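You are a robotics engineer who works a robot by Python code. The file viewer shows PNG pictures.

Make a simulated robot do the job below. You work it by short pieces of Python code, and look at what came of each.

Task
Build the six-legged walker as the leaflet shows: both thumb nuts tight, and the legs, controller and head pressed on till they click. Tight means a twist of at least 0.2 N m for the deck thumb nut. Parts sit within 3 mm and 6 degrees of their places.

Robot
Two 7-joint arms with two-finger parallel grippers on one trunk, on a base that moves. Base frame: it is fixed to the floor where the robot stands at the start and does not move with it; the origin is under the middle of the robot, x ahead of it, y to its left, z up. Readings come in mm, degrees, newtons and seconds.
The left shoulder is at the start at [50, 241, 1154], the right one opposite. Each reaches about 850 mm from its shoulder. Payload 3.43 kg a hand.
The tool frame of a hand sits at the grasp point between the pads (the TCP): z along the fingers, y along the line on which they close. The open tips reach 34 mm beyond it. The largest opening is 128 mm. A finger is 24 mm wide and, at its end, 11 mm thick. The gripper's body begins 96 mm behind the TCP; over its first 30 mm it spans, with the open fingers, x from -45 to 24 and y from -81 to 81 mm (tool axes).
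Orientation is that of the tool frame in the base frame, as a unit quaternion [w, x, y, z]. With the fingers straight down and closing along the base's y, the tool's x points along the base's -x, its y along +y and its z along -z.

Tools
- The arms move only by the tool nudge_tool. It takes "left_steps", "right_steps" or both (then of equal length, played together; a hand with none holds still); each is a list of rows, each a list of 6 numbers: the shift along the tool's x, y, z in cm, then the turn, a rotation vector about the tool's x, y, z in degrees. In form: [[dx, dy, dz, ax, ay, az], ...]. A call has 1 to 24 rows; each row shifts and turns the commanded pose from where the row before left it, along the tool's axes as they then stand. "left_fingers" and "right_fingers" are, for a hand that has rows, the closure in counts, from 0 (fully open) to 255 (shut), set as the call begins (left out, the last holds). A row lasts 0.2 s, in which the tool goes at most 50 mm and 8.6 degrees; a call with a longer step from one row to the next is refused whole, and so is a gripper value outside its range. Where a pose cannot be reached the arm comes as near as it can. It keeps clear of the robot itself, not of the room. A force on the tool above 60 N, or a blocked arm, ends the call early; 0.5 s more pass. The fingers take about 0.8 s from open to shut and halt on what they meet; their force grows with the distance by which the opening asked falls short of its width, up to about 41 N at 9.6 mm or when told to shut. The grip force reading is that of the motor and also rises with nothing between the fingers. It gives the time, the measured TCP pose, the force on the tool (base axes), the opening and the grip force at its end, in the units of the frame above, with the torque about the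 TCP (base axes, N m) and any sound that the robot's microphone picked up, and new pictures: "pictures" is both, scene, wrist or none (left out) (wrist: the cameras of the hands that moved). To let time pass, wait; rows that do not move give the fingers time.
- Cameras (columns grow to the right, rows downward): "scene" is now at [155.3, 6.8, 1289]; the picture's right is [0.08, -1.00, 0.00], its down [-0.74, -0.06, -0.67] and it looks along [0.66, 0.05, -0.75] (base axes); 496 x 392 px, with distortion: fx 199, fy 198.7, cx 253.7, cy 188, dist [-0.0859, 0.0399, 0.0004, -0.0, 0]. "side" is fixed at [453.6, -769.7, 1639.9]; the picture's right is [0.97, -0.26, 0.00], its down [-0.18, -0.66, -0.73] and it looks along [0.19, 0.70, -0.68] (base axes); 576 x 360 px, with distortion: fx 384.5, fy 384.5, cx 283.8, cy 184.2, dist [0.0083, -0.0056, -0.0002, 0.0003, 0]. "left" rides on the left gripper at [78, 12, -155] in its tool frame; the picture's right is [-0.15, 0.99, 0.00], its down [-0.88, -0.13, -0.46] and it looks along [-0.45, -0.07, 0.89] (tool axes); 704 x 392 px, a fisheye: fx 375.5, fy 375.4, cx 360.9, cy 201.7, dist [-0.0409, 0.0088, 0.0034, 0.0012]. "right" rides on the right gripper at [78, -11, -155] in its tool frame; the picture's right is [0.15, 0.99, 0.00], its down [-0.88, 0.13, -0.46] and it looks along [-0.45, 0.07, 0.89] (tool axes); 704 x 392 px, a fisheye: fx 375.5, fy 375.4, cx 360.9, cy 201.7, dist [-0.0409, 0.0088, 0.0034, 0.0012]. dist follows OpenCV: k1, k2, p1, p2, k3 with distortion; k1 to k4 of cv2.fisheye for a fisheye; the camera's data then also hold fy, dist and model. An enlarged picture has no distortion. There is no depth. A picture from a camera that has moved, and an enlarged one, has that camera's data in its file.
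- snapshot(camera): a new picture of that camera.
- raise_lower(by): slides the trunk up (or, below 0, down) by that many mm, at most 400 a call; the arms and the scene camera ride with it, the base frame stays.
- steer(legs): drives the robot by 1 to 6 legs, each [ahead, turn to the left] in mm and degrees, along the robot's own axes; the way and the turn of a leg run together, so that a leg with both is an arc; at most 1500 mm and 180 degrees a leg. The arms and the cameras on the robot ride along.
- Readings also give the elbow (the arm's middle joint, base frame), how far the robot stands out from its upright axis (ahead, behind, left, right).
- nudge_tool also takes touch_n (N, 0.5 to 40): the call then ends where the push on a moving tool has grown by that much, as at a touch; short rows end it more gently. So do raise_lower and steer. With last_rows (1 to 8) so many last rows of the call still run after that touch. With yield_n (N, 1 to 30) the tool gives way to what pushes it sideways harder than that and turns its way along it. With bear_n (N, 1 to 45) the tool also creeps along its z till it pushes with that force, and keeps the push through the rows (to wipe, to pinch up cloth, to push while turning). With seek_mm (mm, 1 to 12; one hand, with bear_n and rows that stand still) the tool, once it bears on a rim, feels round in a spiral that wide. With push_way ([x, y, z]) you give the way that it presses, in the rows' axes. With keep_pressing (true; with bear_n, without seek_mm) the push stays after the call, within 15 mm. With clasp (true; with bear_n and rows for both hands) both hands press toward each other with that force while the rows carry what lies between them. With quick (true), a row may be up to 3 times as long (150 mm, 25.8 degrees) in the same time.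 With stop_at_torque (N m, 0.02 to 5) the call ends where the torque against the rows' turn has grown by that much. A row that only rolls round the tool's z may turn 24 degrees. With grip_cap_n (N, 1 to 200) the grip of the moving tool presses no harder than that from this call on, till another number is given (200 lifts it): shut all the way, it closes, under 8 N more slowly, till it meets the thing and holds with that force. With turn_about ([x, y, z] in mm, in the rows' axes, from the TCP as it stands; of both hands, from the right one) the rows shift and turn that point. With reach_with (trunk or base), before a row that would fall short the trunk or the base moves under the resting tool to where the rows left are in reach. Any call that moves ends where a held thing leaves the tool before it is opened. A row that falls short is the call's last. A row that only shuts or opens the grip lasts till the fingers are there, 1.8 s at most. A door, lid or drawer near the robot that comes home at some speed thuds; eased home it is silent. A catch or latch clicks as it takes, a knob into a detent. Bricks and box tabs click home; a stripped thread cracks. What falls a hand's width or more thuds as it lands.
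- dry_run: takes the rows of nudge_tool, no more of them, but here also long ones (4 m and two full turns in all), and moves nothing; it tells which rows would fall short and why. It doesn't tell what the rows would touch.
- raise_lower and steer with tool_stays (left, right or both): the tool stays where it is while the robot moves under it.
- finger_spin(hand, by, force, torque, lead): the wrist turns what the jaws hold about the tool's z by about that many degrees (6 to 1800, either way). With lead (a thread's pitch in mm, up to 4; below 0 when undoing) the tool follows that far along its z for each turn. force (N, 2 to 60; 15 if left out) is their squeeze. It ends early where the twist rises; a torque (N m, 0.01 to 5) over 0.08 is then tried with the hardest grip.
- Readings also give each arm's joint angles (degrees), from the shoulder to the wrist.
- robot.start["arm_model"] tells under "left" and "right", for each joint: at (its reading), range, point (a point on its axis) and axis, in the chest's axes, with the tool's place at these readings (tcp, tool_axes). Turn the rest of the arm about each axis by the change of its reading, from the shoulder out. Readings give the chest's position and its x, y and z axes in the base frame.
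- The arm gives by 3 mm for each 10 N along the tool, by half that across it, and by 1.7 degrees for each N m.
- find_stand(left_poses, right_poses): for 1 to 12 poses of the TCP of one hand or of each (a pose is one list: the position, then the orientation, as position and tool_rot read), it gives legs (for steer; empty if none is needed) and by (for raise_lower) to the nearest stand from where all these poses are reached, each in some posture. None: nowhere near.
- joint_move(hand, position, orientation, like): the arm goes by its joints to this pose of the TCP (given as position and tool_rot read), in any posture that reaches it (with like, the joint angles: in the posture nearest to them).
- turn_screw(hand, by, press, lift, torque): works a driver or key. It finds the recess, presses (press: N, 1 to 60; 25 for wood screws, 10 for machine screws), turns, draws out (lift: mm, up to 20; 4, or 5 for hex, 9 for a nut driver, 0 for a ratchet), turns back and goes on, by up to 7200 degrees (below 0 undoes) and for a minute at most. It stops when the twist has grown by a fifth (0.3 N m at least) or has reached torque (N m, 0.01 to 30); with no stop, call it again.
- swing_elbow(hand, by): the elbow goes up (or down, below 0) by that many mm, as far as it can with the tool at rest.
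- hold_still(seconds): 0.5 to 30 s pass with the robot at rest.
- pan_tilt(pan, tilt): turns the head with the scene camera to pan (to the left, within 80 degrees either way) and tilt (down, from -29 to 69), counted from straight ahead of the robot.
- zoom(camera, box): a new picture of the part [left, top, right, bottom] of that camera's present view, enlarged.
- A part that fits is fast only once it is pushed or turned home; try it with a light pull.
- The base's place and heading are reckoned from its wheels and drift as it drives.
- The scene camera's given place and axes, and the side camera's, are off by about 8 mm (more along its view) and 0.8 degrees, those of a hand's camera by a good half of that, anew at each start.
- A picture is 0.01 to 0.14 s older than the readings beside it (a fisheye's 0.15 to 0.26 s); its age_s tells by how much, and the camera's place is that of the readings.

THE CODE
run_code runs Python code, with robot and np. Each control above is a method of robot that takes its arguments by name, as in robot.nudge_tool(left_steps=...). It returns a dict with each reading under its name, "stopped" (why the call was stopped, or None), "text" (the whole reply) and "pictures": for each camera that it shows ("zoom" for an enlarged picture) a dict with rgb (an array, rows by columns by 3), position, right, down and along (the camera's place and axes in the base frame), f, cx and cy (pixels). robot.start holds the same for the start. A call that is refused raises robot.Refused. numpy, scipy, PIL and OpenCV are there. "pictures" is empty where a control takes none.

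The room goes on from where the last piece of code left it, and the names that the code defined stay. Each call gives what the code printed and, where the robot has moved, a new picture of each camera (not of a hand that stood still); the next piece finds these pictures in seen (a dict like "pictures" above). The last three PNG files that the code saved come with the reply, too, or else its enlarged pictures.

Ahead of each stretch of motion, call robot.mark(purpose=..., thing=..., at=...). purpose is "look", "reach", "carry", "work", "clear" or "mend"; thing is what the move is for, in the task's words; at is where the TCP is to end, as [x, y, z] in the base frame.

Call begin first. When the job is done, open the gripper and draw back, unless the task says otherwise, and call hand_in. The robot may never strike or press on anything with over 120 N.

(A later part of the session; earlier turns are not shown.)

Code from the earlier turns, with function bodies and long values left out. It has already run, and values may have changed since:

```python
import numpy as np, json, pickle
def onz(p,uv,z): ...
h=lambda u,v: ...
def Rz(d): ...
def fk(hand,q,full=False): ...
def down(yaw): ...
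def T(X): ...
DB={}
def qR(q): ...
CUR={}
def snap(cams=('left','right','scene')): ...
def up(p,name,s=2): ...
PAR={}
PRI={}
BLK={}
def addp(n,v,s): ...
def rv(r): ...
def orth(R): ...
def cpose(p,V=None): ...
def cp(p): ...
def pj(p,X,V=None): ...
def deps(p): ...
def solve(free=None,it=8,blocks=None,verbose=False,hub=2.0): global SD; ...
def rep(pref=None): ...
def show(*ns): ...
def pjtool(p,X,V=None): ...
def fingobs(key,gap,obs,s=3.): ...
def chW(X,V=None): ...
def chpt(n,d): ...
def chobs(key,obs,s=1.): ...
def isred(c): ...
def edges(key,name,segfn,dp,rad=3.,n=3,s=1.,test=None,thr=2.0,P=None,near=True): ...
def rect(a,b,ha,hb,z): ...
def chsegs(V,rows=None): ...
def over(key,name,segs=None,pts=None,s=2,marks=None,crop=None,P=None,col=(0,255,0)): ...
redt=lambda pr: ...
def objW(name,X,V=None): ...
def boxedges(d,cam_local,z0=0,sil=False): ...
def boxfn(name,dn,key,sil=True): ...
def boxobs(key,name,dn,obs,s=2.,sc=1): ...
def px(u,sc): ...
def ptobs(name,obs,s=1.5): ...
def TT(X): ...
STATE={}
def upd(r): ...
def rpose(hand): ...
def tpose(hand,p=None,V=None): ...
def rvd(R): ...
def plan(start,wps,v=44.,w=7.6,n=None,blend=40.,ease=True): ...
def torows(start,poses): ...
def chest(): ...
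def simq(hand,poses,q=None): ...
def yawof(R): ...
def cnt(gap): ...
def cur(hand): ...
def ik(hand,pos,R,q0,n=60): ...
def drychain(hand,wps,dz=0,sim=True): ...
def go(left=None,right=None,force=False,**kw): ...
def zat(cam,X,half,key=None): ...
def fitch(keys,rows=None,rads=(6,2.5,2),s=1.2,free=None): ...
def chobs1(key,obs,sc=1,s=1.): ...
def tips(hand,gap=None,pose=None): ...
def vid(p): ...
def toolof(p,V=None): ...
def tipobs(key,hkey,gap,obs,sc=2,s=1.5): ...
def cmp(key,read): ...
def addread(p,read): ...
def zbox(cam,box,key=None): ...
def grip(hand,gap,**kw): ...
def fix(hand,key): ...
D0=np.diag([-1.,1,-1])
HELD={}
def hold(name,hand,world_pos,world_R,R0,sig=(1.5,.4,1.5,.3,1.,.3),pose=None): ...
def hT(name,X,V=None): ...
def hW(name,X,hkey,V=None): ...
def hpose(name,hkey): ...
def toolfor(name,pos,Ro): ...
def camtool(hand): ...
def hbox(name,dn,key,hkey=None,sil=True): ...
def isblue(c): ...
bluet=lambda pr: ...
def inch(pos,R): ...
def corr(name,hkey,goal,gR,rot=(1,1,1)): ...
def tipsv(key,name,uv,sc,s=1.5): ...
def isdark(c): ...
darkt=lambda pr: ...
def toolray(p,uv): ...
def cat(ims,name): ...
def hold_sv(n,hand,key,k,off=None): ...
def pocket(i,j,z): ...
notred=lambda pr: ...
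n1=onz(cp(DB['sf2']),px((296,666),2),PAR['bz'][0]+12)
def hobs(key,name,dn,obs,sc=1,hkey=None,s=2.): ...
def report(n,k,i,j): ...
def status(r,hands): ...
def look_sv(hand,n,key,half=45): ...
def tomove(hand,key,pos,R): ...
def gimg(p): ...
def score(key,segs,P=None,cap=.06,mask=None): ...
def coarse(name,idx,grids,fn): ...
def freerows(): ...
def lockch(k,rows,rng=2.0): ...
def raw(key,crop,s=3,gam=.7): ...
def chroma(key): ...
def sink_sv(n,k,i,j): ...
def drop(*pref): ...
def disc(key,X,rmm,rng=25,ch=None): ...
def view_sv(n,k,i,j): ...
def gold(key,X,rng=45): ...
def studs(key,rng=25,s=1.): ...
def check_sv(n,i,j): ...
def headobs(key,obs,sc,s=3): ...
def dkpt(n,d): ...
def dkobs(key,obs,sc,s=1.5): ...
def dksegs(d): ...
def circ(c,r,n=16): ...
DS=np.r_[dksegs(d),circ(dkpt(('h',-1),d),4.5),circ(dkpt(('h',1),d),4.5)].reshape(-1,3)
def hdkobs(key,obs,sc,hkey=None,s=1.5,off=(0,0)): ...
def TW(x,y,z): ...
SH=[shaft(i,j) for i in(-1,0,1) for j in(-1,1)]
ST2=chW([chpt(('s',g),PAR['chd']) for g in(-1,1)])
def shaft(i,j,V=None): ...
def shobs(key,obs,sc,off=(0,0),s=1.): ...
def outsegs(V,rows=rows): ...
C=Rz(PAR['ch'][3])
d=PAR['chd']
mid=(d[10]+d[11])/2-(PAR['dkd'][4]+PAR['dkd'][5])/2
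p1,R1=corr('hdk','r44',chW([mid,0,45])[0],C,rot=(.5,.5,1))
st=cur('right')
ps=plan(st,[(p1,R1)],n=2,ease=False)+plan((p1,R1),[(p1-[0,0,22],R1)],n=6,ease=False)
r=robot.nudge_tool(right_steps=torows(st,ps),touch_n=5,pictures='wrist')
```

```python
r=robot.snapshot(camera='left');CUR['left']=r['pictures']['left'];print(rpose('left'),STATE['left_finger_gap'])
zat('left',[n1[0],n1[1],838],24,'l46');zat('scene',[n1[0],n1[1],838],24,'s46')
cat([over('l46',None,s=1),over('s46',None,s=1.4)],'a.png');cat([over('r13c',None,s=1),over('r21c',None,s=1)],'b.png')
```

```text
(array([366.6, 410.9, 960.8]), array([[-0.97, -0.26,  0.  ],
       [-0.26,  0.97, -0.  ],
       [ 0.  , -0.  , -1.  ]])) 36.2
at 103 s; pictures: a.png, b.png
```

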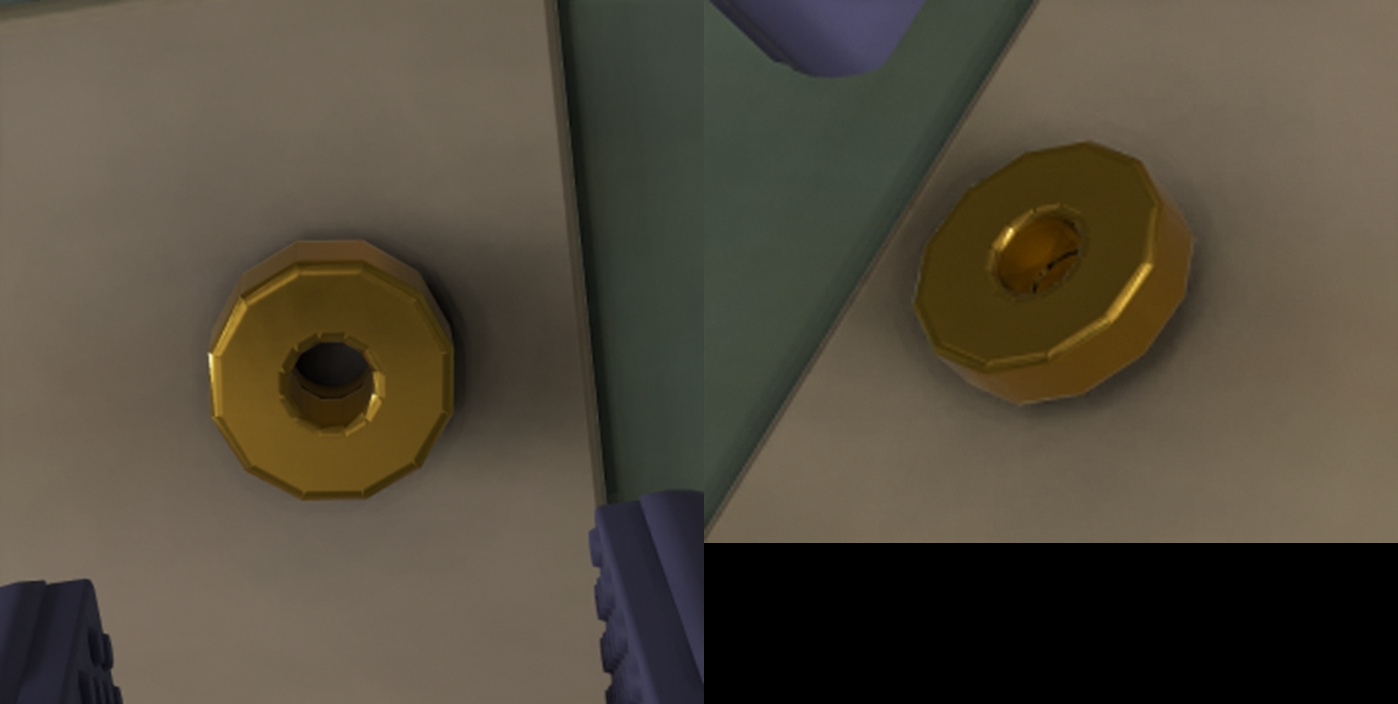

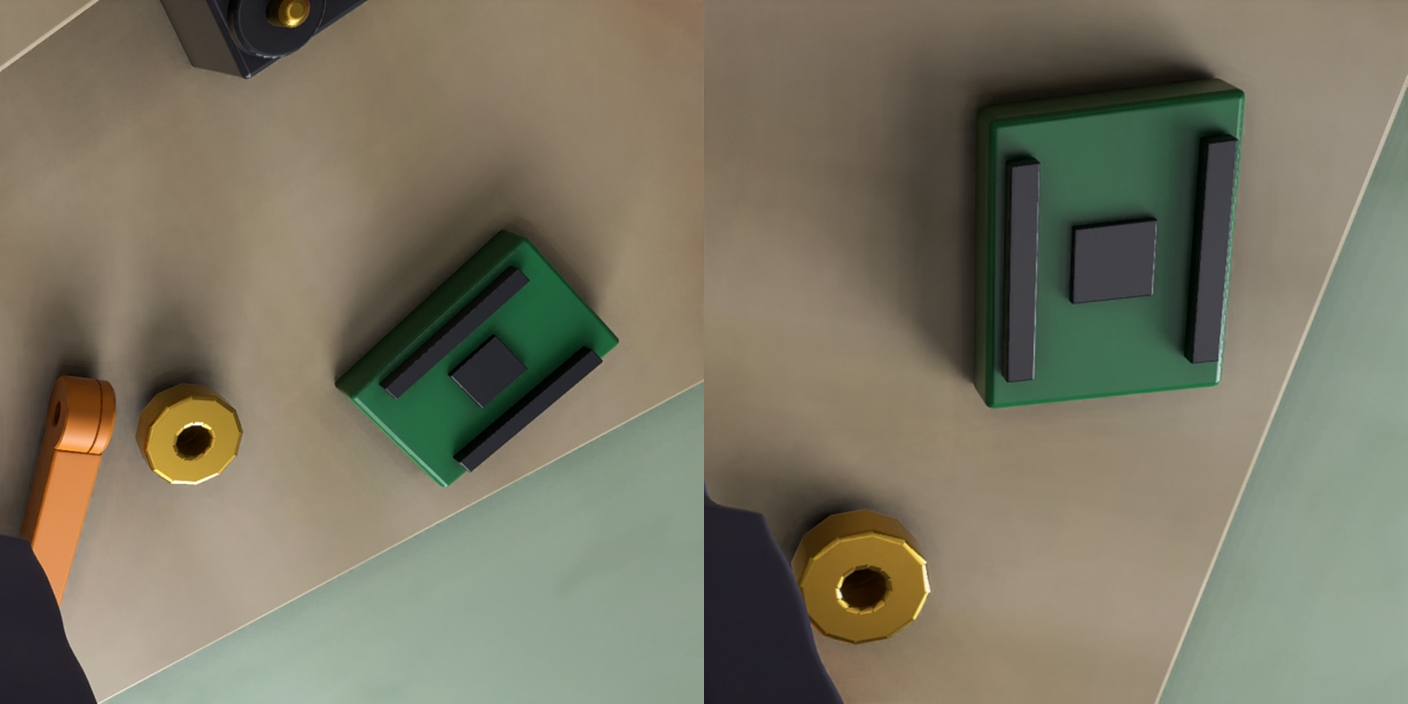

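```python
addp('nutd',[13.4,13],[2,4]);addp('nut1',[n1[0],n1[1],7],[20,20,30]);addp('nut2',[701,-350,0],[20,20,30])
def nutobs(key,n,top,bot,sc,off=(0,0),s=2.5):
    p=DB[key];uv=px(np.array(top+bot)+off,sc);lev=np.r_[np.ones(len(top)),np.zeros(len(bot))]
    X=np.array([onz(cp(p),u,PAR['bz'][0]+l*PAR['nutd'][1]) for u,l in zip(uv,lev)]);c=X[:len(top)].mean(0);an=np.degrees(np.arctan2(X[:,1]-c[1],X[:,0]-c[0]))
    if not any(k.startswith(n+'pt') for k in BLK):
        ph=np.degrees(np.angle(np.exp(1j*np.radians(an[:len(top)]-15)*12).mean()))/12;PAR[n][2]=ph;PRI[n][0][2]=ph
    A=np.radians(np.round((an-PAR[n][2]-15)/30)*30+15)
    BLK[n+'pt_'+key]=(lambda V:((pj(p,objW(n,np.c_[np.cos(A)*V['nutd'][0],np.sin(A)*V['nutd'][0],lev*V['nutd'][1]],V),V)-uv)/s).ravel(),deps(p)+[n,'nutd','bz'])
nutobs('l46','nut1',[(209,353),(243,291),(302,262),(366,262),(424,293),(453,350),(453,413),(422,468),(365,498),(301,500),(244,472),(213,416)],[(298,241),(364,240)],1)
nutobs('s46','nut1',[(915,300),(936,358),(987,372),(1053,361),(1115,322),(1152,265),(1160,207),(1139,159),(1089,141),(1026,152),(967,190),(926,243)],[(1022,405),(1086,394),(1147,353),(1184,298),(1193,241)],1.4,(-704,0))
nutobs('r21c','nut2',[(803,584),(815,556),(838,536),(871,531),(903,538),(924,562),(930,592),(917,621),(890,639),(857,643),(826,633),(806,612)],[],1,(-704,0))
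def ctr(key,n,uv,sc,s=1.5):
    p=DB[key];uv=px(uv,sc);BLK[n+'c_'+key]=(lambda V:((pj(p,objW(n,[0,0,V['nutd'][1]],V),V)-uv)/s).ravel(),deps(p)+[n,'nutd','bz'])
ctr('r13c','nut2',(194,441),1);ctr('r1b','nut2',(578,717),1.5);ctr('sideR','nut2',(615,453),2)
tipsv('r13c','sv5',(296,12),1,s=2)
addp('ctl',[775,-350,8],[30,30,30]);addp('ctld',[54,42,12],[5,5,5])
boxobs('r21c','ctl','ctld',[((1,1,1),(991-704,119)),((1,-1,1),(1246-704,89)),((-1,-1,1),(1220-704,387)),((-1,1,1),(989-704,409)),((1,1,0),(977-704,108)),((1,-1,0),(1219-704,77)),((-1,1,0),(975-704,382))],s=2)
boxobs('r13c','ctl','ctld',[((1,1,1),(527,238)),((1,-1,1),(620,341)),((-1,-1,1),(445,489)),((-1,1,1),(349,399)),((1,1,0),(502,228)),((-1,1,0),(333,383))],s=2)
boxobs('r1b','ctl','ctld',[((-1,-1,1),(435,827)),((-1,1,1),(563,828)),((1,1,1),(637,996)),((1,-1,1),(515,992)),((1,1,0),(666,987)),((-1,1,0),(594,824))],sc=1.5)
solve();rep(['nut','ctl']);show('nut1','nut2','nutd','ctl','ctld','bz')
hub5=onz(cp(DB['r13c']),[(112,410),(85,378),(103,455),(75,560)],PAR['bz'][0]+8);print('leg5 hub rel nut2',hub5-np.r_[PAR['nut2'][:2],0])
print('ctl corners rel nut2',objW('ctl',[[-27,21,0],[-27,-21,0]])-np.r_[PAR['nut2'][:2],0])
```

```text
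nut1pt_l46 28 rms 0.81 max 2.4 | nut1pt_s46 34 rms 0.82 max 2.2 | nut2pt_r21c 24 rms 0.80 max 1.5 | nut2c_r13c 2 rms 3.18 max 4.4 | nut2c_r1b 2 rms 3.10 max 3.5 | nut2c_sideR 2 rms 1.45 max 2.0 | ctlpt_r21c 14 rms 0.84 max 2.6 | ctlpt_r13c 12 rms 0.42 max 0.9 | ctlpt_r1b 12 rms 0.44 max 0.9 | 
nut1 [367.92 410.35   7.42] +- [0.45 0.48 0.27]
nut2 [ 701.23 -351.44    6.44] +- [0.32 0.35 0.69]
nutd [12.94 10.71] +- [0.06 0.32]
ctl [ 777.22 -357.76   30.3 ] +- [0.29 0.34 0.2 ]
ctld [53.47 41.06 10.87] +- [0.24 0.25 0.38]
bz [831.28] +- [0.32]
leg5 hub rel nut2 [[-16.46  14.6  839.28]
 [-21.12  25.74 839.28]
 [-21.66   2.78 839.28]
 [-36.5  -26.05 839.28]]
ctl corners rel nut2 [[ 42.08  -1.81 831.28]
 [ 63.27 -38.07 831.28]]
at 103 s; pictures: none, as the robot has not moved
```

```python
drop('nut1pt','nut2pt');addp('nutz',[3],[4])
def nutobs(key,n,top,bot,sc,off=(0,0),s=2.5):
    p=DB[key];uv=px(np.array(top+bot)+off,sc);lev=np.r_[np.ones(len(top)),np.zeros(len(bot))]
    X=np.array([onz(cp(p),u,PAR['bz'][0]+(14 if l else 3.5)) for u,l in zip(uv,lev)]);c=X[:len(top)].mean(0);an=np.degrees(np.arctan2(X[:,1]-c[1],X[:,0]-c[0]))
    A=np.radians(np.round((an-PAR[n][2]-15)/30)*30+15)
    BLK[n+'pt_'+key]=(lambda V:((pj(p,objW(n,np.c_[np.cos(A)*V['nutd'][0],np.sin(A)*V['nutd'][0],lev*V['nutd'][1]+(1-lev)*V['nutz'][0]],V),V)-uv)/s).ravel(),deps(p)+[n,'nutd','nutz','bz'])
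nutobs('l46','nut1',[(209,353),(243,291),(302,262),(366,262),(424,293),(453,350),(453,413),(422,468),(365,498),(301,500),(244,472),(213,416)],[(298,241),(364,240)],1)
nutobs('s46','nut1',[(915,300),(936,358),(987,372),(1053,361),(1115,322),(1152,265),(1160,207),(1139,159),(1089,141),(1026,152),(967,190),(926,243)],[(1022,405),(1086,394),(1147,353),(1184,298),(1193,241)],1.4,(-704,0))
nutobs('r21c','nut2',[(803,584),(815,556),(838,536),(871,531),(903,538),(924,562),(930,592),(917,621),(890,639),(857,643),(826,633),(806,612)],[],1,(-704,0))
ctr('sideL','nut1',(130,156),2)
solve();rep(['nut']);show('nut1','nut2','nutd','nutz','bz')
snap(('side',));zat('side',objW('nut1',[0,0,7])[0],30,'d46');zbox('scene',[150,88,200,135],'leaf5')
cat([over('d46',None,s=1.2),over('leaf5',None,s=1.4)],'a.png')
```

```text
nut2c_r13c 2 rms 0.21 max 0.2 | nut2c_r1b 2 rms 0.55 max 0.7 | nut2c_sideR 2 rms 0.15 max 0.2 | nut1pt_l46 28 rms 0.68 max 2.1 | nut1pt_s46 34 rms 0.58 max 1.9 | nut2pt_r21c 24 rms 0.80 max 1.8 | nut1c_sideL 2 rms 0.28 max 0.4 | 
nut1 [367.15 409.35   7.44] +- [0.45 0.45 0.26]
nut2 [ 702.23 -350.06    6.4 ] +- [0.31 0.37 0.68]
nutd [12.85 14.53] +- [0.06 0.5 ]
nutz [5.11] +- [0.61]
bz [831.14] +- [0.32]
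at 103 s; pictures: a.png
```

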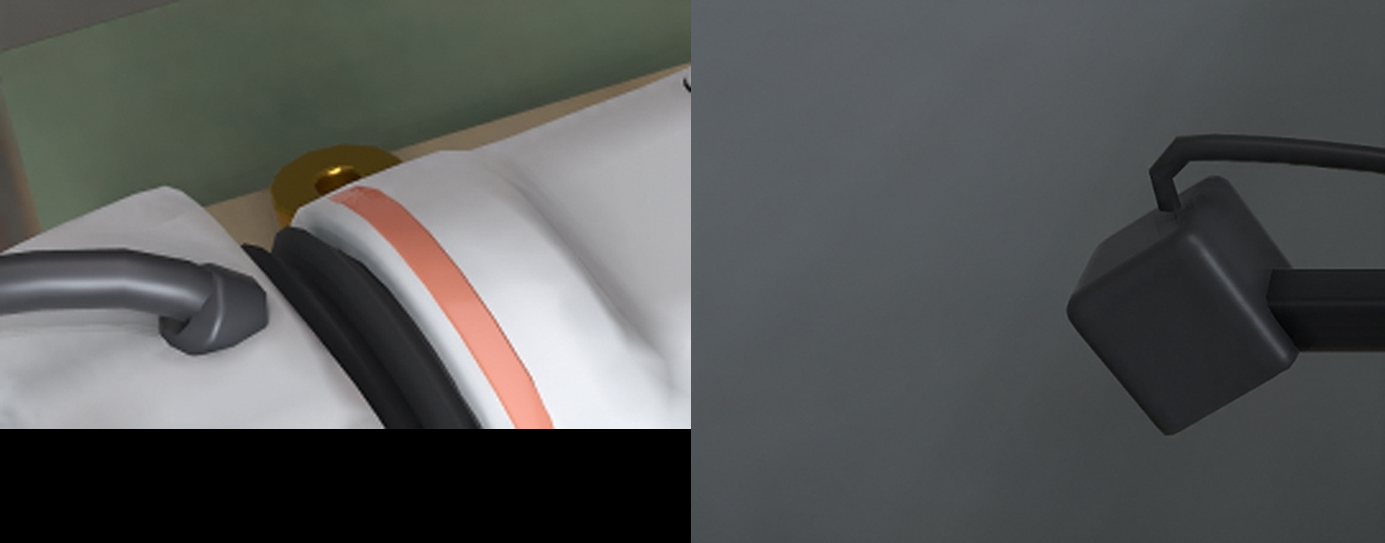

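```python
p,R=rpose('right');zn=PAR['bz'][0]+6+34+1
robot.mark(purpose='clear',thing='deck',at=(p+[0,0,45]).tolist())
grip('right',67,pictures='none')
a,b2=PAR['nut1'],PAR['nut2'];YL=down(a[2]);YR=down(b2[2]-30);gR=np.array([b2[0],b2[1],zn]);gL=tomove('left','l46',[a[0],a[1],zn],YL)
robot.mark(purpose='reach',thing='thumb nut',at=gR.tolist())
r=go([(gL[0]+[0,0,40],gL[1]),gL],[(p+[0,0,30],R),(gR+[0,0,118],YR),(gR+[0,0,22],YR)],blend=30,rg=67,lg=40)
def nutsegs(V=None,z=1):
    V=V or PAR;A=np.radians(np.arange(13)*30+15);P=np.c_[np.cos(A),np.sin(A),0*A]*V['nutd'][0]+[0,0,V['nutd'][1]-.4];return np.stack([P[:-1],P[1:]],1)
def looknut(hand,n,key):
    zat(hand,objW(n,[0,0,12])[0],28,key);v=DB[key]['_v'];solve([v]);S=objW(n,nutsegs().reshape(-1,3));g=np.arange(-3,3.1,.25);c=chroma(key)
    print(coarse(v,[0,1],[g,g],lambda:score(key,S,cap=.08)+score(c,S,cap=.08)))
    for rad in(4,3): edges(c,n+'e',lambda V:objW(n,nutsegs(V).reshape(-1,3),V).reshape(-1,2,3),[n,'nutd','bz'],rad=rad,n=1,s=2);solve([v,n])
    t,R=toolof(DB[key]);print(n,'in tool',R.T@(objW(n,[0,0,0])[0]-t))
    return over(key,None,objW(n,nutsegs().reshape(-1,3)),s=.8)
cat([looknut('left','nut1','l47'),looknut('right','nut2','r47')],'a.png')
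```

```text
right [566.6 259.8 962.5] yaw -75.05 z [0.07 0.09] F [-0.2, 0.4, -0.2] T [0.01, 0.0, 0.01] gap 67.0 0.0 q [ 93   3 -86  82 -87  94  -3]
t 103.6 stopped None []
left [366.9 409.3 873.2] yaw 7.34 z [-0.01  0.23] F [-0.3, -0.1, -0.1] T [-0.02, -0.02, 0.0] gap 40.0 0.0 q [ 112   67 -125  135   86  -74   50]
right [ 706.1 -348.1  896.3] yaw -23.32 z [-0.14 -0.09] F [-0.1, -0.3, 0.3] T [0.0, 0.0, -0.03] gap 67.0 0.1 q [  77   99  -83  100  -89   84 -132]
t 108.0 stopped None []
(np.float64(1.2304155783059545), (np.float64(-0.25), np.float64(-0.25)))
nut1 in tool [-0.06  0.26 41.46]
(np.float64(1.548531230335997), (np.float64(0.0), np.float64(0.25)))
nut2 in tool [ 2.97 -3.02 64.65]
at 108 s; pictures: scene, right, left, side, a.png
```

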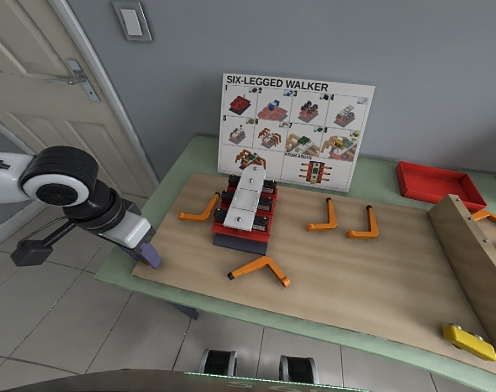

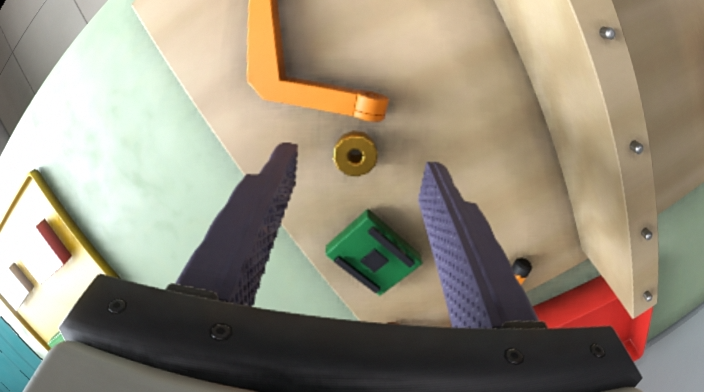

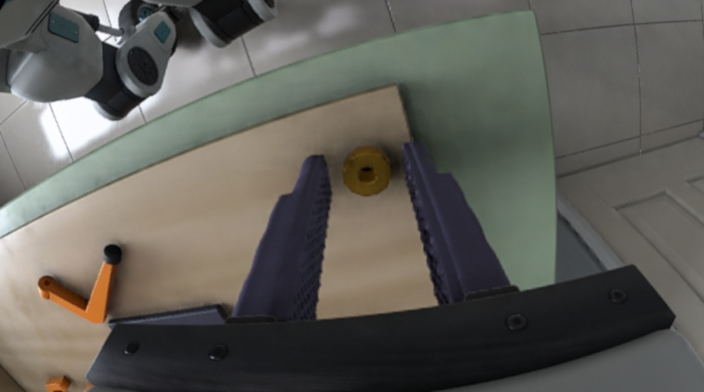

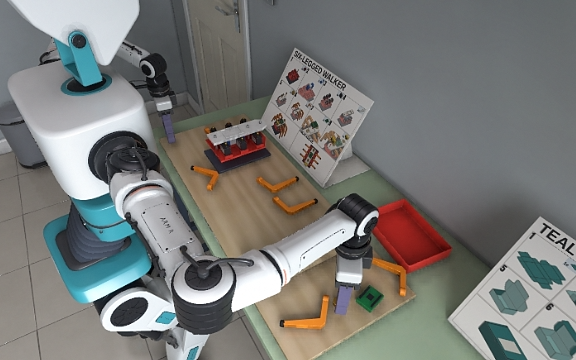

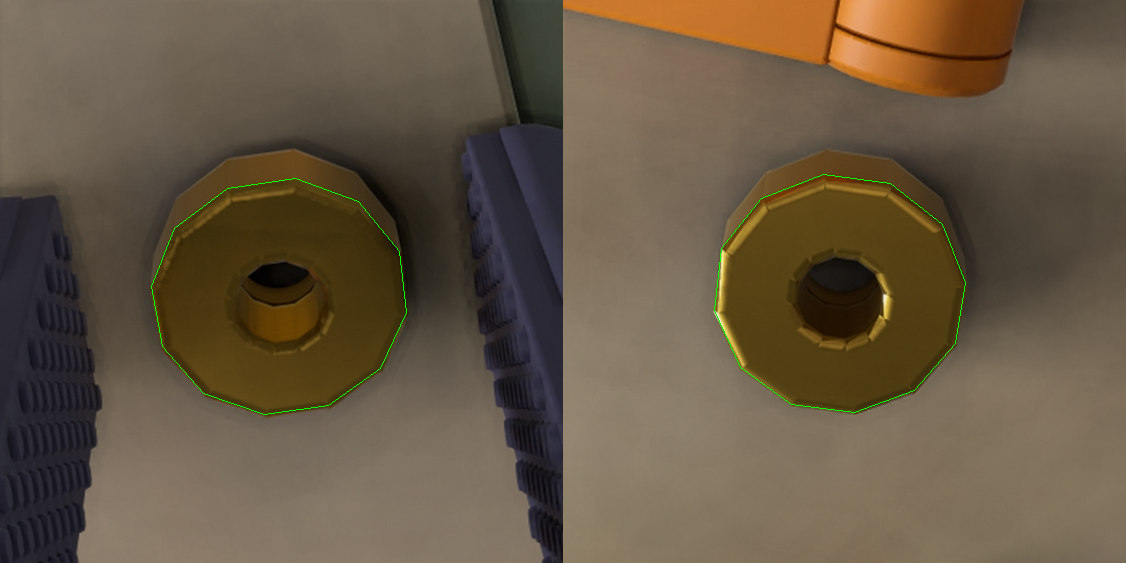

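```python
zbox('right',[235,0,400,135],'r47l');zbox('right',[315,200,435,305],'r47c');snap(('scene','side'));zat('scene',chW([0,0,25])[0],105,'s47');zat('side',chW([0,0,25])[0],110,'d47')
b2=PAR['nut2'];tg=tomove('right','r47',[b2[0],b2[1],zn],down(b2[2]-30))
r=go(right=[(tg[0]+[0,0,12],tg[1]),tg],v=10,rg=38,blend=10)
r=robot.nudge_tool(left_steps=[[0.]*6],right_steps=[[0.]*6],left_fingers=255,right_fingers=255,pictures='wrist');upd(r);status(r,['left','right'])
def hnut(hand,n,key,hkey=None):
    hn='h'+n
    if hn not in HELD: HELD[hn]=(hand,D0);addp(hn,[0,0,rpose(hand)[0][2]-PAR['bz'][0]-.5,0,0,0],[2,.3,1.,.3,1.,.5])
    t,R=rpose(hand);zat(hand,t+R@[0,0,28],24,key);c=chroma(key);f=lambda V:hT(hn,nutsegs(V).reshape(-1,3),V).reshape(-1,2,3)
    print(coarse(hn,[0],[np.arange(-2.5,2.6,.2)],lambda:score(key,f(PAR),pjtool,cap=.08)+score(c,f(PAR),pjtool,cap=.08)))
    for rad in(5,3): edges(c,hn,f,[hn,'nutd'],rad=rad,n=2,s=2,P=pjtool);solve([hn])
    show(hn);return over(key,None,f(PAR),s=.8,P=pjtool)
ims=[hnut('left','nut1','l48'),hnut('right','nut2','r48')];cat(ims,'a.png')
def studW(g,dz=0): return chW(chpt(('s',g),PAR['chd']))[0]+[0,0,dz]
hov=toolfor('hnut1',studW(1,6),Rz(7.4));p,R=rpose('left');p2,R2=rpose('right')
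robot.mark(purpose='carry',thing='thumb nut',at=hov[0].tolist())
r=go([(p+[0,0,125],R),(hov[0]+[0,0,18],hov[1]),hov],[(p2+[0,0,118],R2),([590,-10,995],down(-10))],v=32,blend=35)
```

```text
right [ 702.5 -348.3  872.9] yaw -23.32 z [-0.14 -0.09] F [0.6, 0.1, 0.6] T [0.02, 0.0, 0.0] gap 38.1 0.0 q [  75   99  -85  101  -90   80 -131]
t 109.3 stopped None []
left [366.9 409.3 873.2] yaw 7.34 z [-0.01  0.23] F [-0.5, -0.8, -0.7] T [0.0, 0.0, 0.01] gap 24.1 40.8 q [ 112   67 -125  135   86  -74   50]
right [ 702.6 -348.3  872.7] yaw -23.90 z [0. 0.] F [0.6, 0.6, -0.2] T [0.02, -0.01, 0.02] gap 24.4 41.3 q [  75   99  -85  101  -90   80 -131]
t 110.1 stopped None []
(np.float64(1.353943933158734), (np.float64(-0.29999999999999805),))
hnut1 [-0.13 -0.01 40.79  0.04 -1.29 -0.04] +- [0.34 0.08 0.52 0.28 0.65 0.47]
(np.float64(1.4680731887731298), (np.float64(-0.29999999999999805),))
hnut2 [-0.27 -0.09 40.3  -0.02 -0.91 -0.12] +- [0.37 0.09 0.57 0.28 0.67 0.47]
left [622.7 276.9 981.6] yaw 7.45 z [-1.24 -0.42] F [-0.5, 0.6, -0.5] T [0.03, 0.06, -0.02] gap 24.1 40.3 q [ 110   13 -107   78  113  -83   44]
right [587.6 -12.1 993.2] yaw -9.87 z [ 0.32 -0.26] F [0.6, -0.6, -0.6] T [0.05, 0.0, -0.03] gap 24.4 40.6 q [ 89  54 -72 127 -80 104 -72]
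t 114.0 stopped None []
at 114 s; pictures: scene, right, left, side, a.png
```

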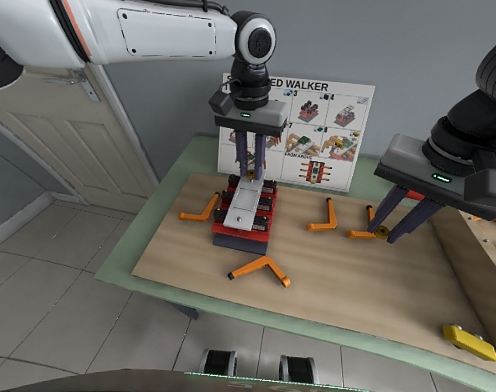

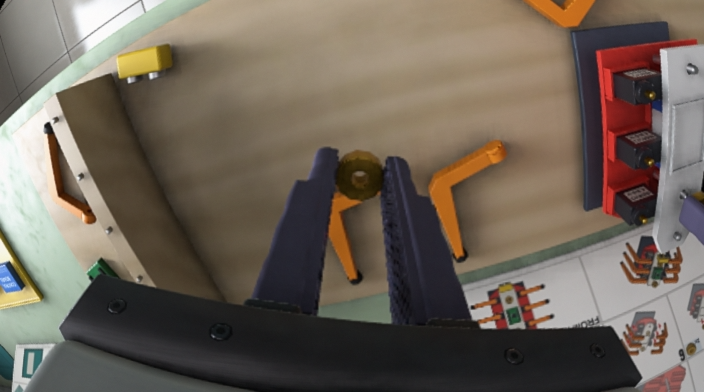

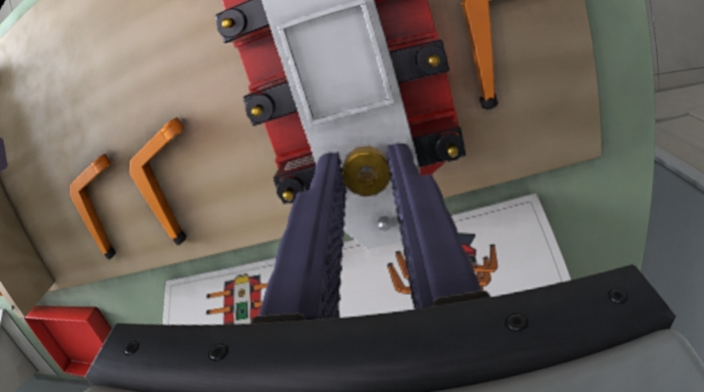

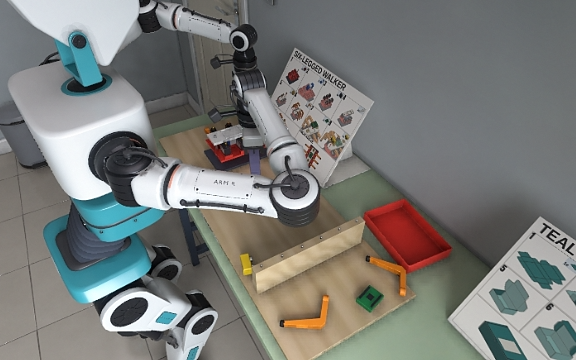

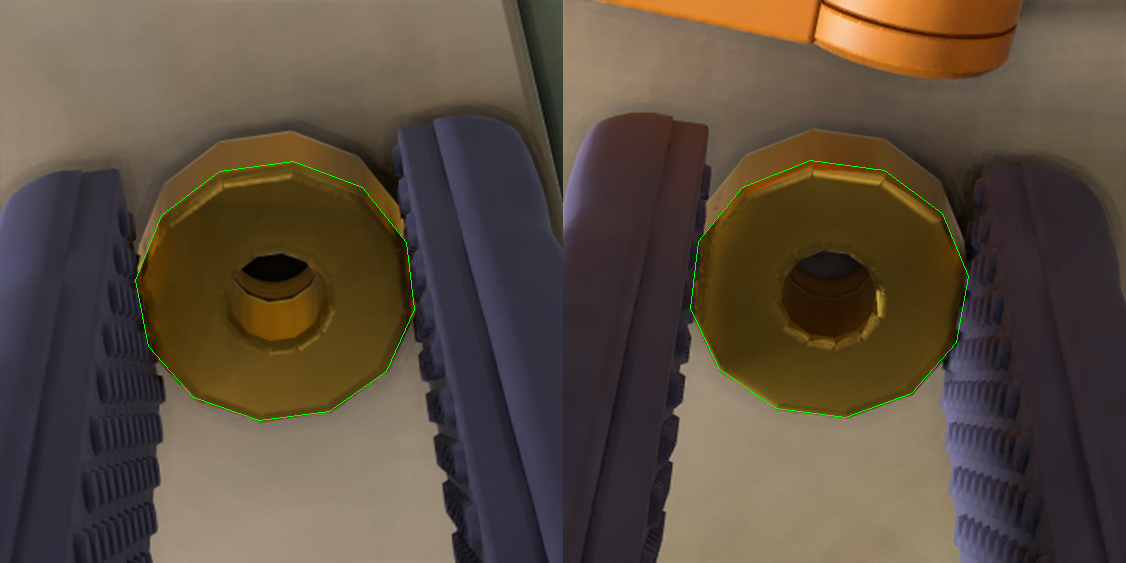

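```python
for hn in('hnut1','hnut2'): PAR[hn][4]=0;PRI[hn][1][4]=.2
solve(['hnut1','hnut2']);show('hnut1','hnut2')
snap(('scene',));zbox('left',[205,0,480,245],'l49');zat('scene',studW(1,5),45,'s49');zbox('right',[600,40,704,260],'r49');solve([DB['l49']['_v'],DB['r49']['_v']])
addp('dkp',[mid,0,0,27.8],[.7,.7,.6,1.5])
def dkW(X,V=None,n='dkp'):
    V=V or PAR;c=V[n];return chW(np.atleast_2d(X)@Rz(c[2]).T+[c[0],c[1],c[3]],V)
def marks(): return np.r_[[shaft(i,j) for i in(-1,0,1) for j in(-1,1)],[studW(-1),studW(1)],dkW(dkpt(('p',),PAR['dkd']))]
NS=hW('hnut1',nutsegs().reshape(-1,3),'l49');DS0=dksegs(PAR['dkd']).reshape(-1,3)
over('l49','a.png',np.r_[dkW(DS0),NS],s=1.6,pts=marks())
cat([over('s49',None,np.r_[dkW(DS0),NS],s=1.6,pts=marks()),over('r49',None,np.r_[dkW(DS0),NS],s=1.2,pts=marks(),crop=(150,0,750,845))],'b.png')
```

```text
hnut1 [ 0.4   0.01 40.2   0.05 -0.12 -0.03] +- [0.2  0.08 0.42 0.28 0.19 0.47]
hnut2 [ 0.13 -0.12 39.83 -0.03 -0.08 -0.13] +- [0.21 0.09 0.45 0.28 0.19 0.47]
at 114 s; pictures: a.png, b.png
```

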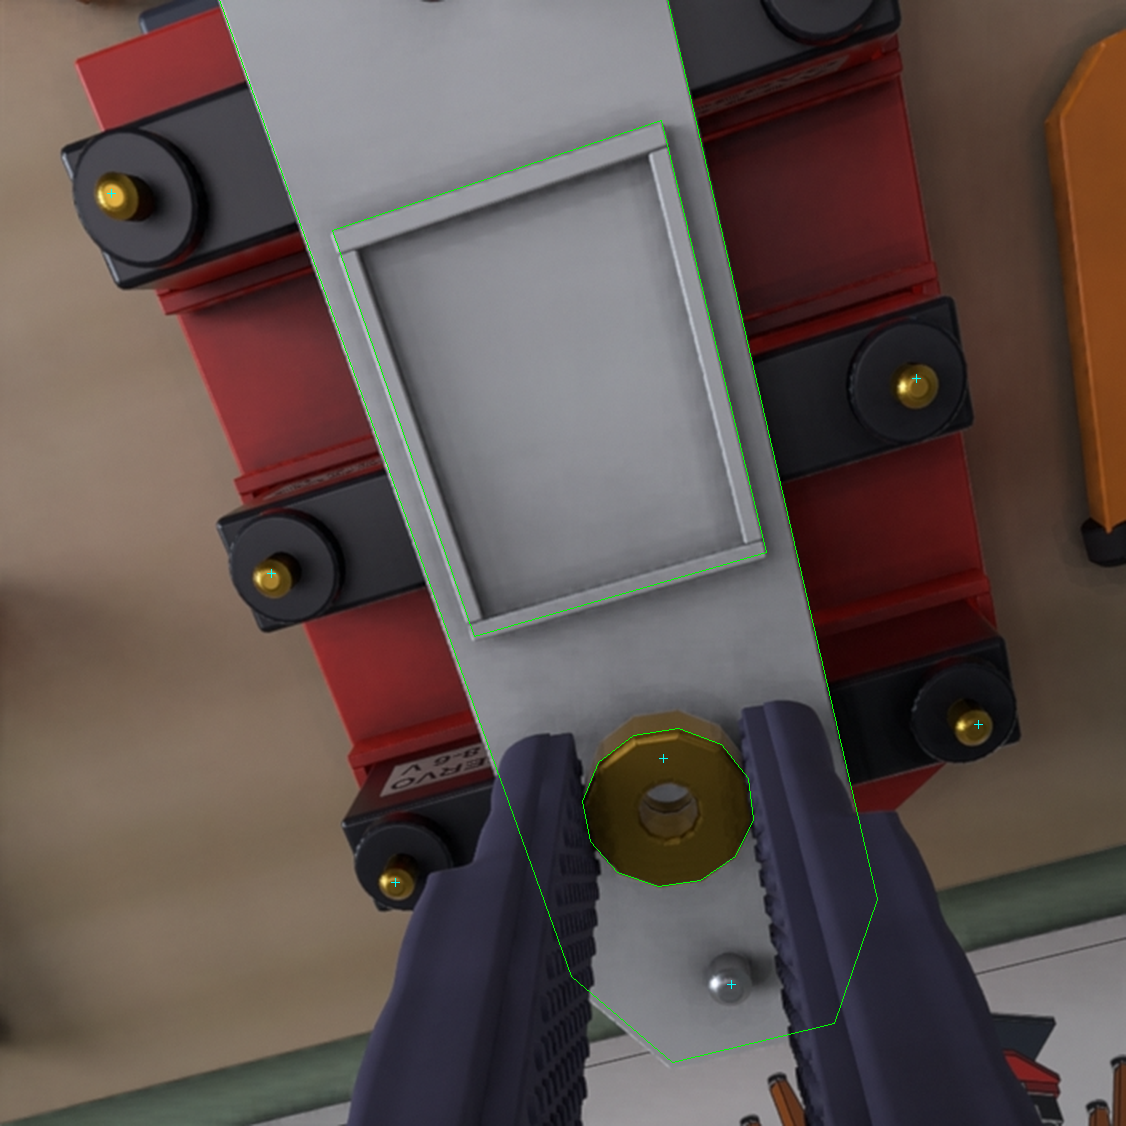

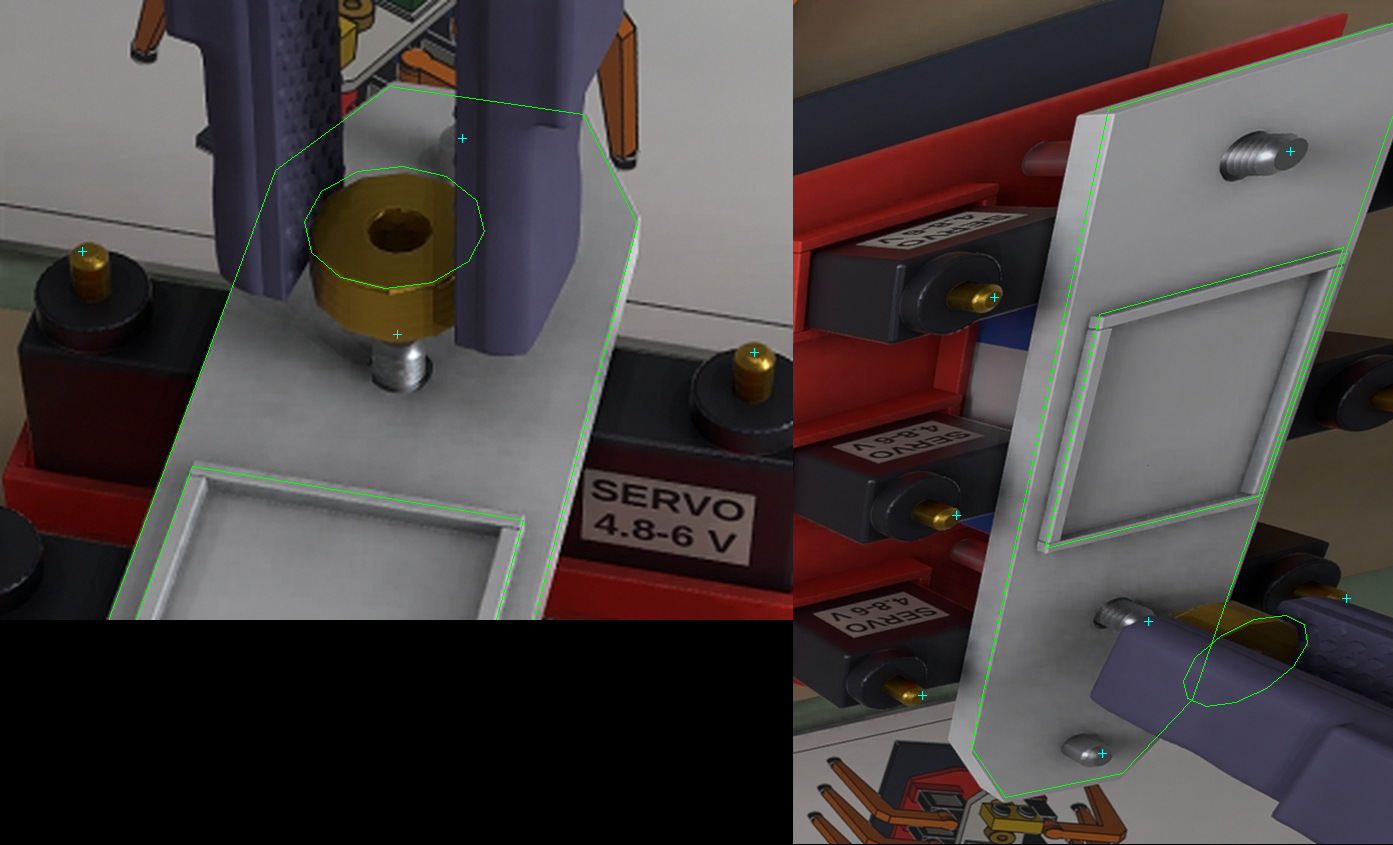

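```python
shobs('l49',[((-1,-1),(114,197)),((0,-1),(271,579)),((1,-1),(394,885)),((0,1),(919,387)),((1,1),(975,729))],1.6,s=1.2)
shobs('s49',[((1,1),(89,250)),((1,-1),(755,351))],1.6,s=1.5)
shobs('r49',[((-1,-1),(995,298)),((0,-1),(953,517)),((1,-1),(918,696))],1.2,(-793+150,0),s=2)
def dkpobs(key,obs,sc,off=(0,0),s=1.5,n='dkp'):
    p=DB[key];uv=px(np.array([o[1] for o in obs])+off,sc)
    BLK[n+'pt_'+key]=(lambda V:((pj(p,dkW([dkpt(o[0],V['dkd']) for o in obs],V,n),V)-uv)/s).ravel(),deps(p)+['ch',n,'dkd'])
dkpobs('l49',[(('F',-1,-1),(331,233)),(('F',-1,1),(662,122)),(('F',1,1),(766,554)),(('F',1,-1),(472,640)),(('p',),(729,987)),(('n',-1),(670,1066))],1.6,s=1.2)
dkpobs('s49',[(('F',1,1),(193,463)),(('F',1,-1),(525,516)),(('n',1),(394,82)),(('c',-1),(640,214))],1.6)
dkpobs('r49',[(('r',-1),(1106,113)),(('F',-1,-1),(1099,316)),(('F',1,-1),(1045,547)),(('F',-1,1),(1343,249)),(('F',1,1),(1262,494)),(('n',-1),(1002,797))],1.2,(-793+150,0),s=2)
chobs1('r49',[(('s',-1),(1291-793+150,152))],sc=1.2,s=2)
p_=DB['s49'];uv_=px((400,230),1.6);BLK['hnut1c_s49']=(lambda V,p_=p_,uv_=uv_:((pj(p_,hW('hnut1',[0,0,V['nutd'][1]-.3],'l49',V),V)-uv_)/1.).ravel(),deps(p_)+deps(DB['l49'])+['mt_left','hnut1','nutd'])
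solve();rep(['shpt','dkp','hnut1','read_'+DB['l49']['_v']]);show('dkp','hnut1','shz',*['sh%d%d'%(i,j) for i in(-1,0,1) for j in(-1,1)])
o,Ro=hpose('hnut1','l49');print('nut-stud',C.T@(o-studW(1)),rvd(Ro))
p1,R1=corr('hnut1','l49',studW(1,2),Rz(7.4),rot=(1,1,0));st=cur('left')
robot.mark(purpose='carry',thing='thumb nut',at=(p1-[0,0,4]).tolist())
ps=plan(st,[(p1,R1)],n=2,ease=False)+plan((p1,R1),[(p1-[0,0,12],R1)],n=6,ease=False)
r=robot.nudge_tool(left_steps=torows(st,ps),touch_n=4,pictures='wrist');upd(r);status(r,['left'])
print('nut bottom rel stud top',2-(p1[2]-rpose('left')[0][2]))
zbox('right',[640,150,704,240],'r50');snap(('scene',));zat('scene',studW(1,5),30,'s50');cat([over('s50',None,s=1.4),over('r50',None,s=.8)],'a.png')
```

```text
shpt_r44 8 rms 1.09 max 1.8 | shpt_s44 10 rms 0.63 max 1.1 | hnut1_l48C 24 rms 0.56 max 1.3 | read_v51_left 6 rms 0.39 max 0.5 | shpt_l49 10 rms 0.53 max 1.0 | shpt_s49 4 rms 0.55 max 0.9 | shpt_r49 6 rms 0.50 max 0.9 | dkppt_l49 12 rms 0.44 max 0.8 | dkppt_s49 8 rms 1.00 max 2.4 | dkppt_r49 12 rms 0.88 max 1.6 | hnut1c_s49 2 rms 1.13 max 1.6 | 
dkp [-11.95  -0.13  -0.    28.11] +- [0.2  0.19 0.1  0.41]
hnut1 [-0.18 -0.05 41.55  0.03 -0.1  -0.04] +- [0.24 0.11 0.51 0.28 0.19 0.47]
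shz [39.87] +- [0.32]
sh-1-1 [ 0.58 -0.06  0.12] +- [0.24 0.24 0.22]
sh-11 [ 0.08 -0.72  0.13] +- [0.27 0.26 0.24]
sh0-1 [-0.07 -0.09 -0.08] +- [0.24 0.24 0.22]
sh01 [0.08 0.28 0.02] +- [0.24 0.22 0.24]
sh1-1 [-0.05 -0.54 -0.06] +- [0.31 0.24 0.23]
sh11 [-0.36 -0.19 -0.12] +- [0.28 0.23 0.24]
nut-stud [0.61 0.29 5.22] [-0.39  1.19  7.53]
left [622.6 276.3 973.6] yaw 7.45 z [-0.01  0.11] F [-0.6, -0.3, 0.2] T [-0.01, 0.01, 0.0] gap 24.1 41.2 q [ 110   14 -109   81  112  -80   46]
t 115.7 stopped stopped in row 6 (left hand): the force on the tool changed by as much as was asked; the commanded pose now lies on the row's line, as far along as the tool got []
nut bottom rel stud top -2.790759503431559
at 116 s; pictures: scene, left, side, a.png
```

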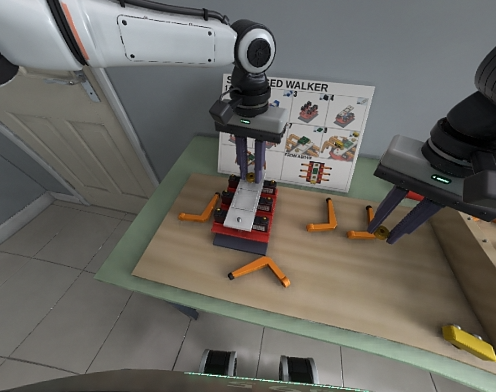

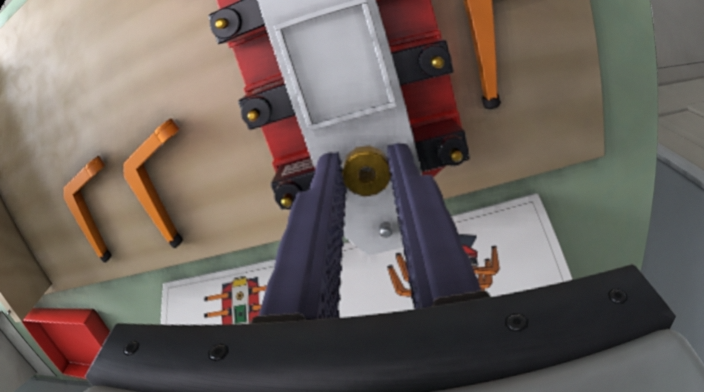

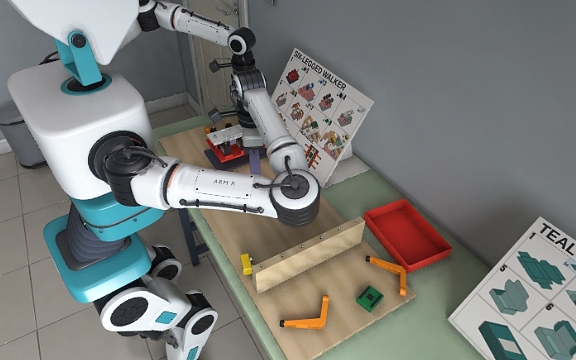

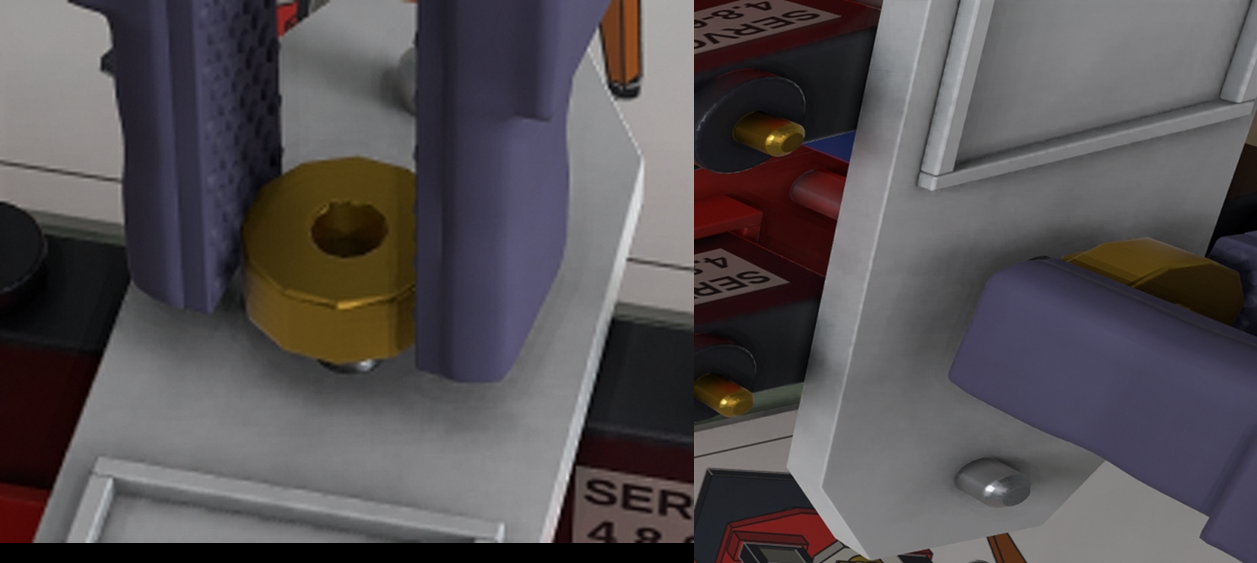

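```python
robot.mark(purpose='work',thing='thumb nut',at=(rpose('left')[0]-[0,0,5]).tolist())
r=robot.finger_spin(hand='left',by=1800,force=15,torque=0.3,lead=1.25);upd(r);status(r,['left']);print([k for k in r if not k.startswith(('left','right'))])
snap(('left','scene','right'));zat('scene',studW(1,5),30,'s51');zbox('right',[640,150,704,240],'r51');cat([over('s51',None,s=1.4),over('r51',None,s=.8)],'a.png')
```

```text
left [621.6 277.3 969.3] yaw 166.33 z [ 0.31 -0.27] F [-0.2, 0.1, 1.1] T [0.0, -0.01, 0.02] gap 38.6 0.2 q [  81   13  -67   81   78 -109 -153]
t 176.5 stopped None ['fingers rolled: 1100.0', 'strokes: 7']
['stopped', 'text', 'clock', 'trunk travel left (down, up)', 'robot x, y, heading', 'stands out', 'chest position', 'chest axes', 'head pan, tilt', 'fingers rolled', 'strokes', 'pictures']
at 177 s; pictures: scene, left, side, a.png
```

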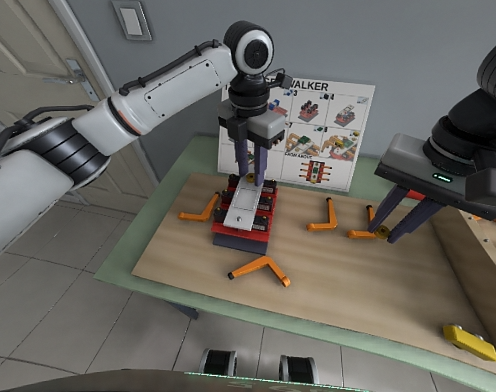

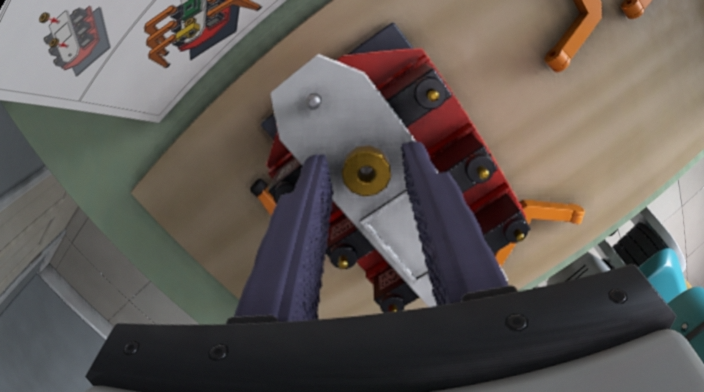

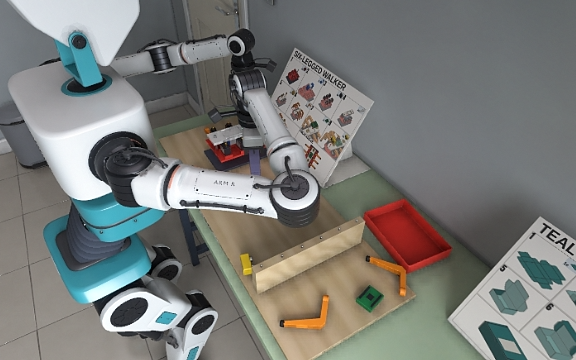

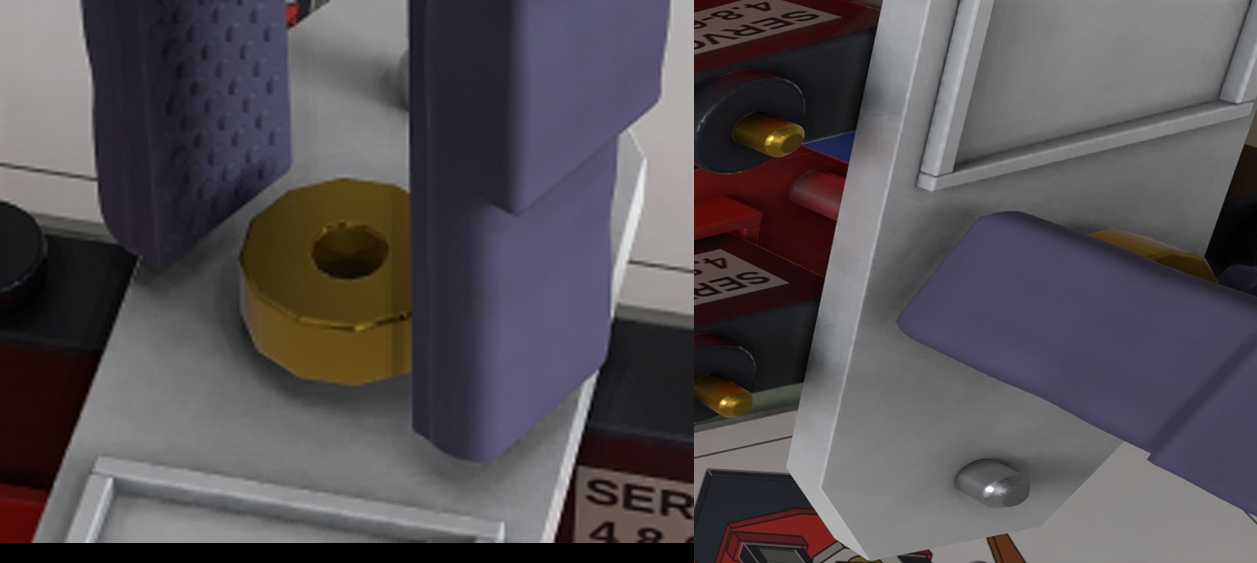

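```python
r=robot.finger_spin(hand='left',by=1100,force=15,torque=0.3,lead=1.25);upd(r);status(r,['left'])
snap(('left','scene','right'));zat('scene',studW(1,5),30,'s52');zbox('right',[640,150,704,240],'r52');cat([over('s52',None,s=1.2),over('r52',None,s=.66)],'a.png')
```

```text
left [621.7 275.6 967.6] yaw -104.54 z [ 0.26 -0.52] F [-0.3, -0.3, -0.9] T [0.02, 0.0, -0.02] gap 38.4 0.0 q [  78   12  -63   81   74 -112  -65]
t 234.1 stopped the twist at the wrist rose to the torque asked for ['fingers rolled: 621.0', 'strokes: 6', 'stopped: the twist at the wrist rose to the torque asked for']
at 234 s; pictures: scene, left, side, a.png
```

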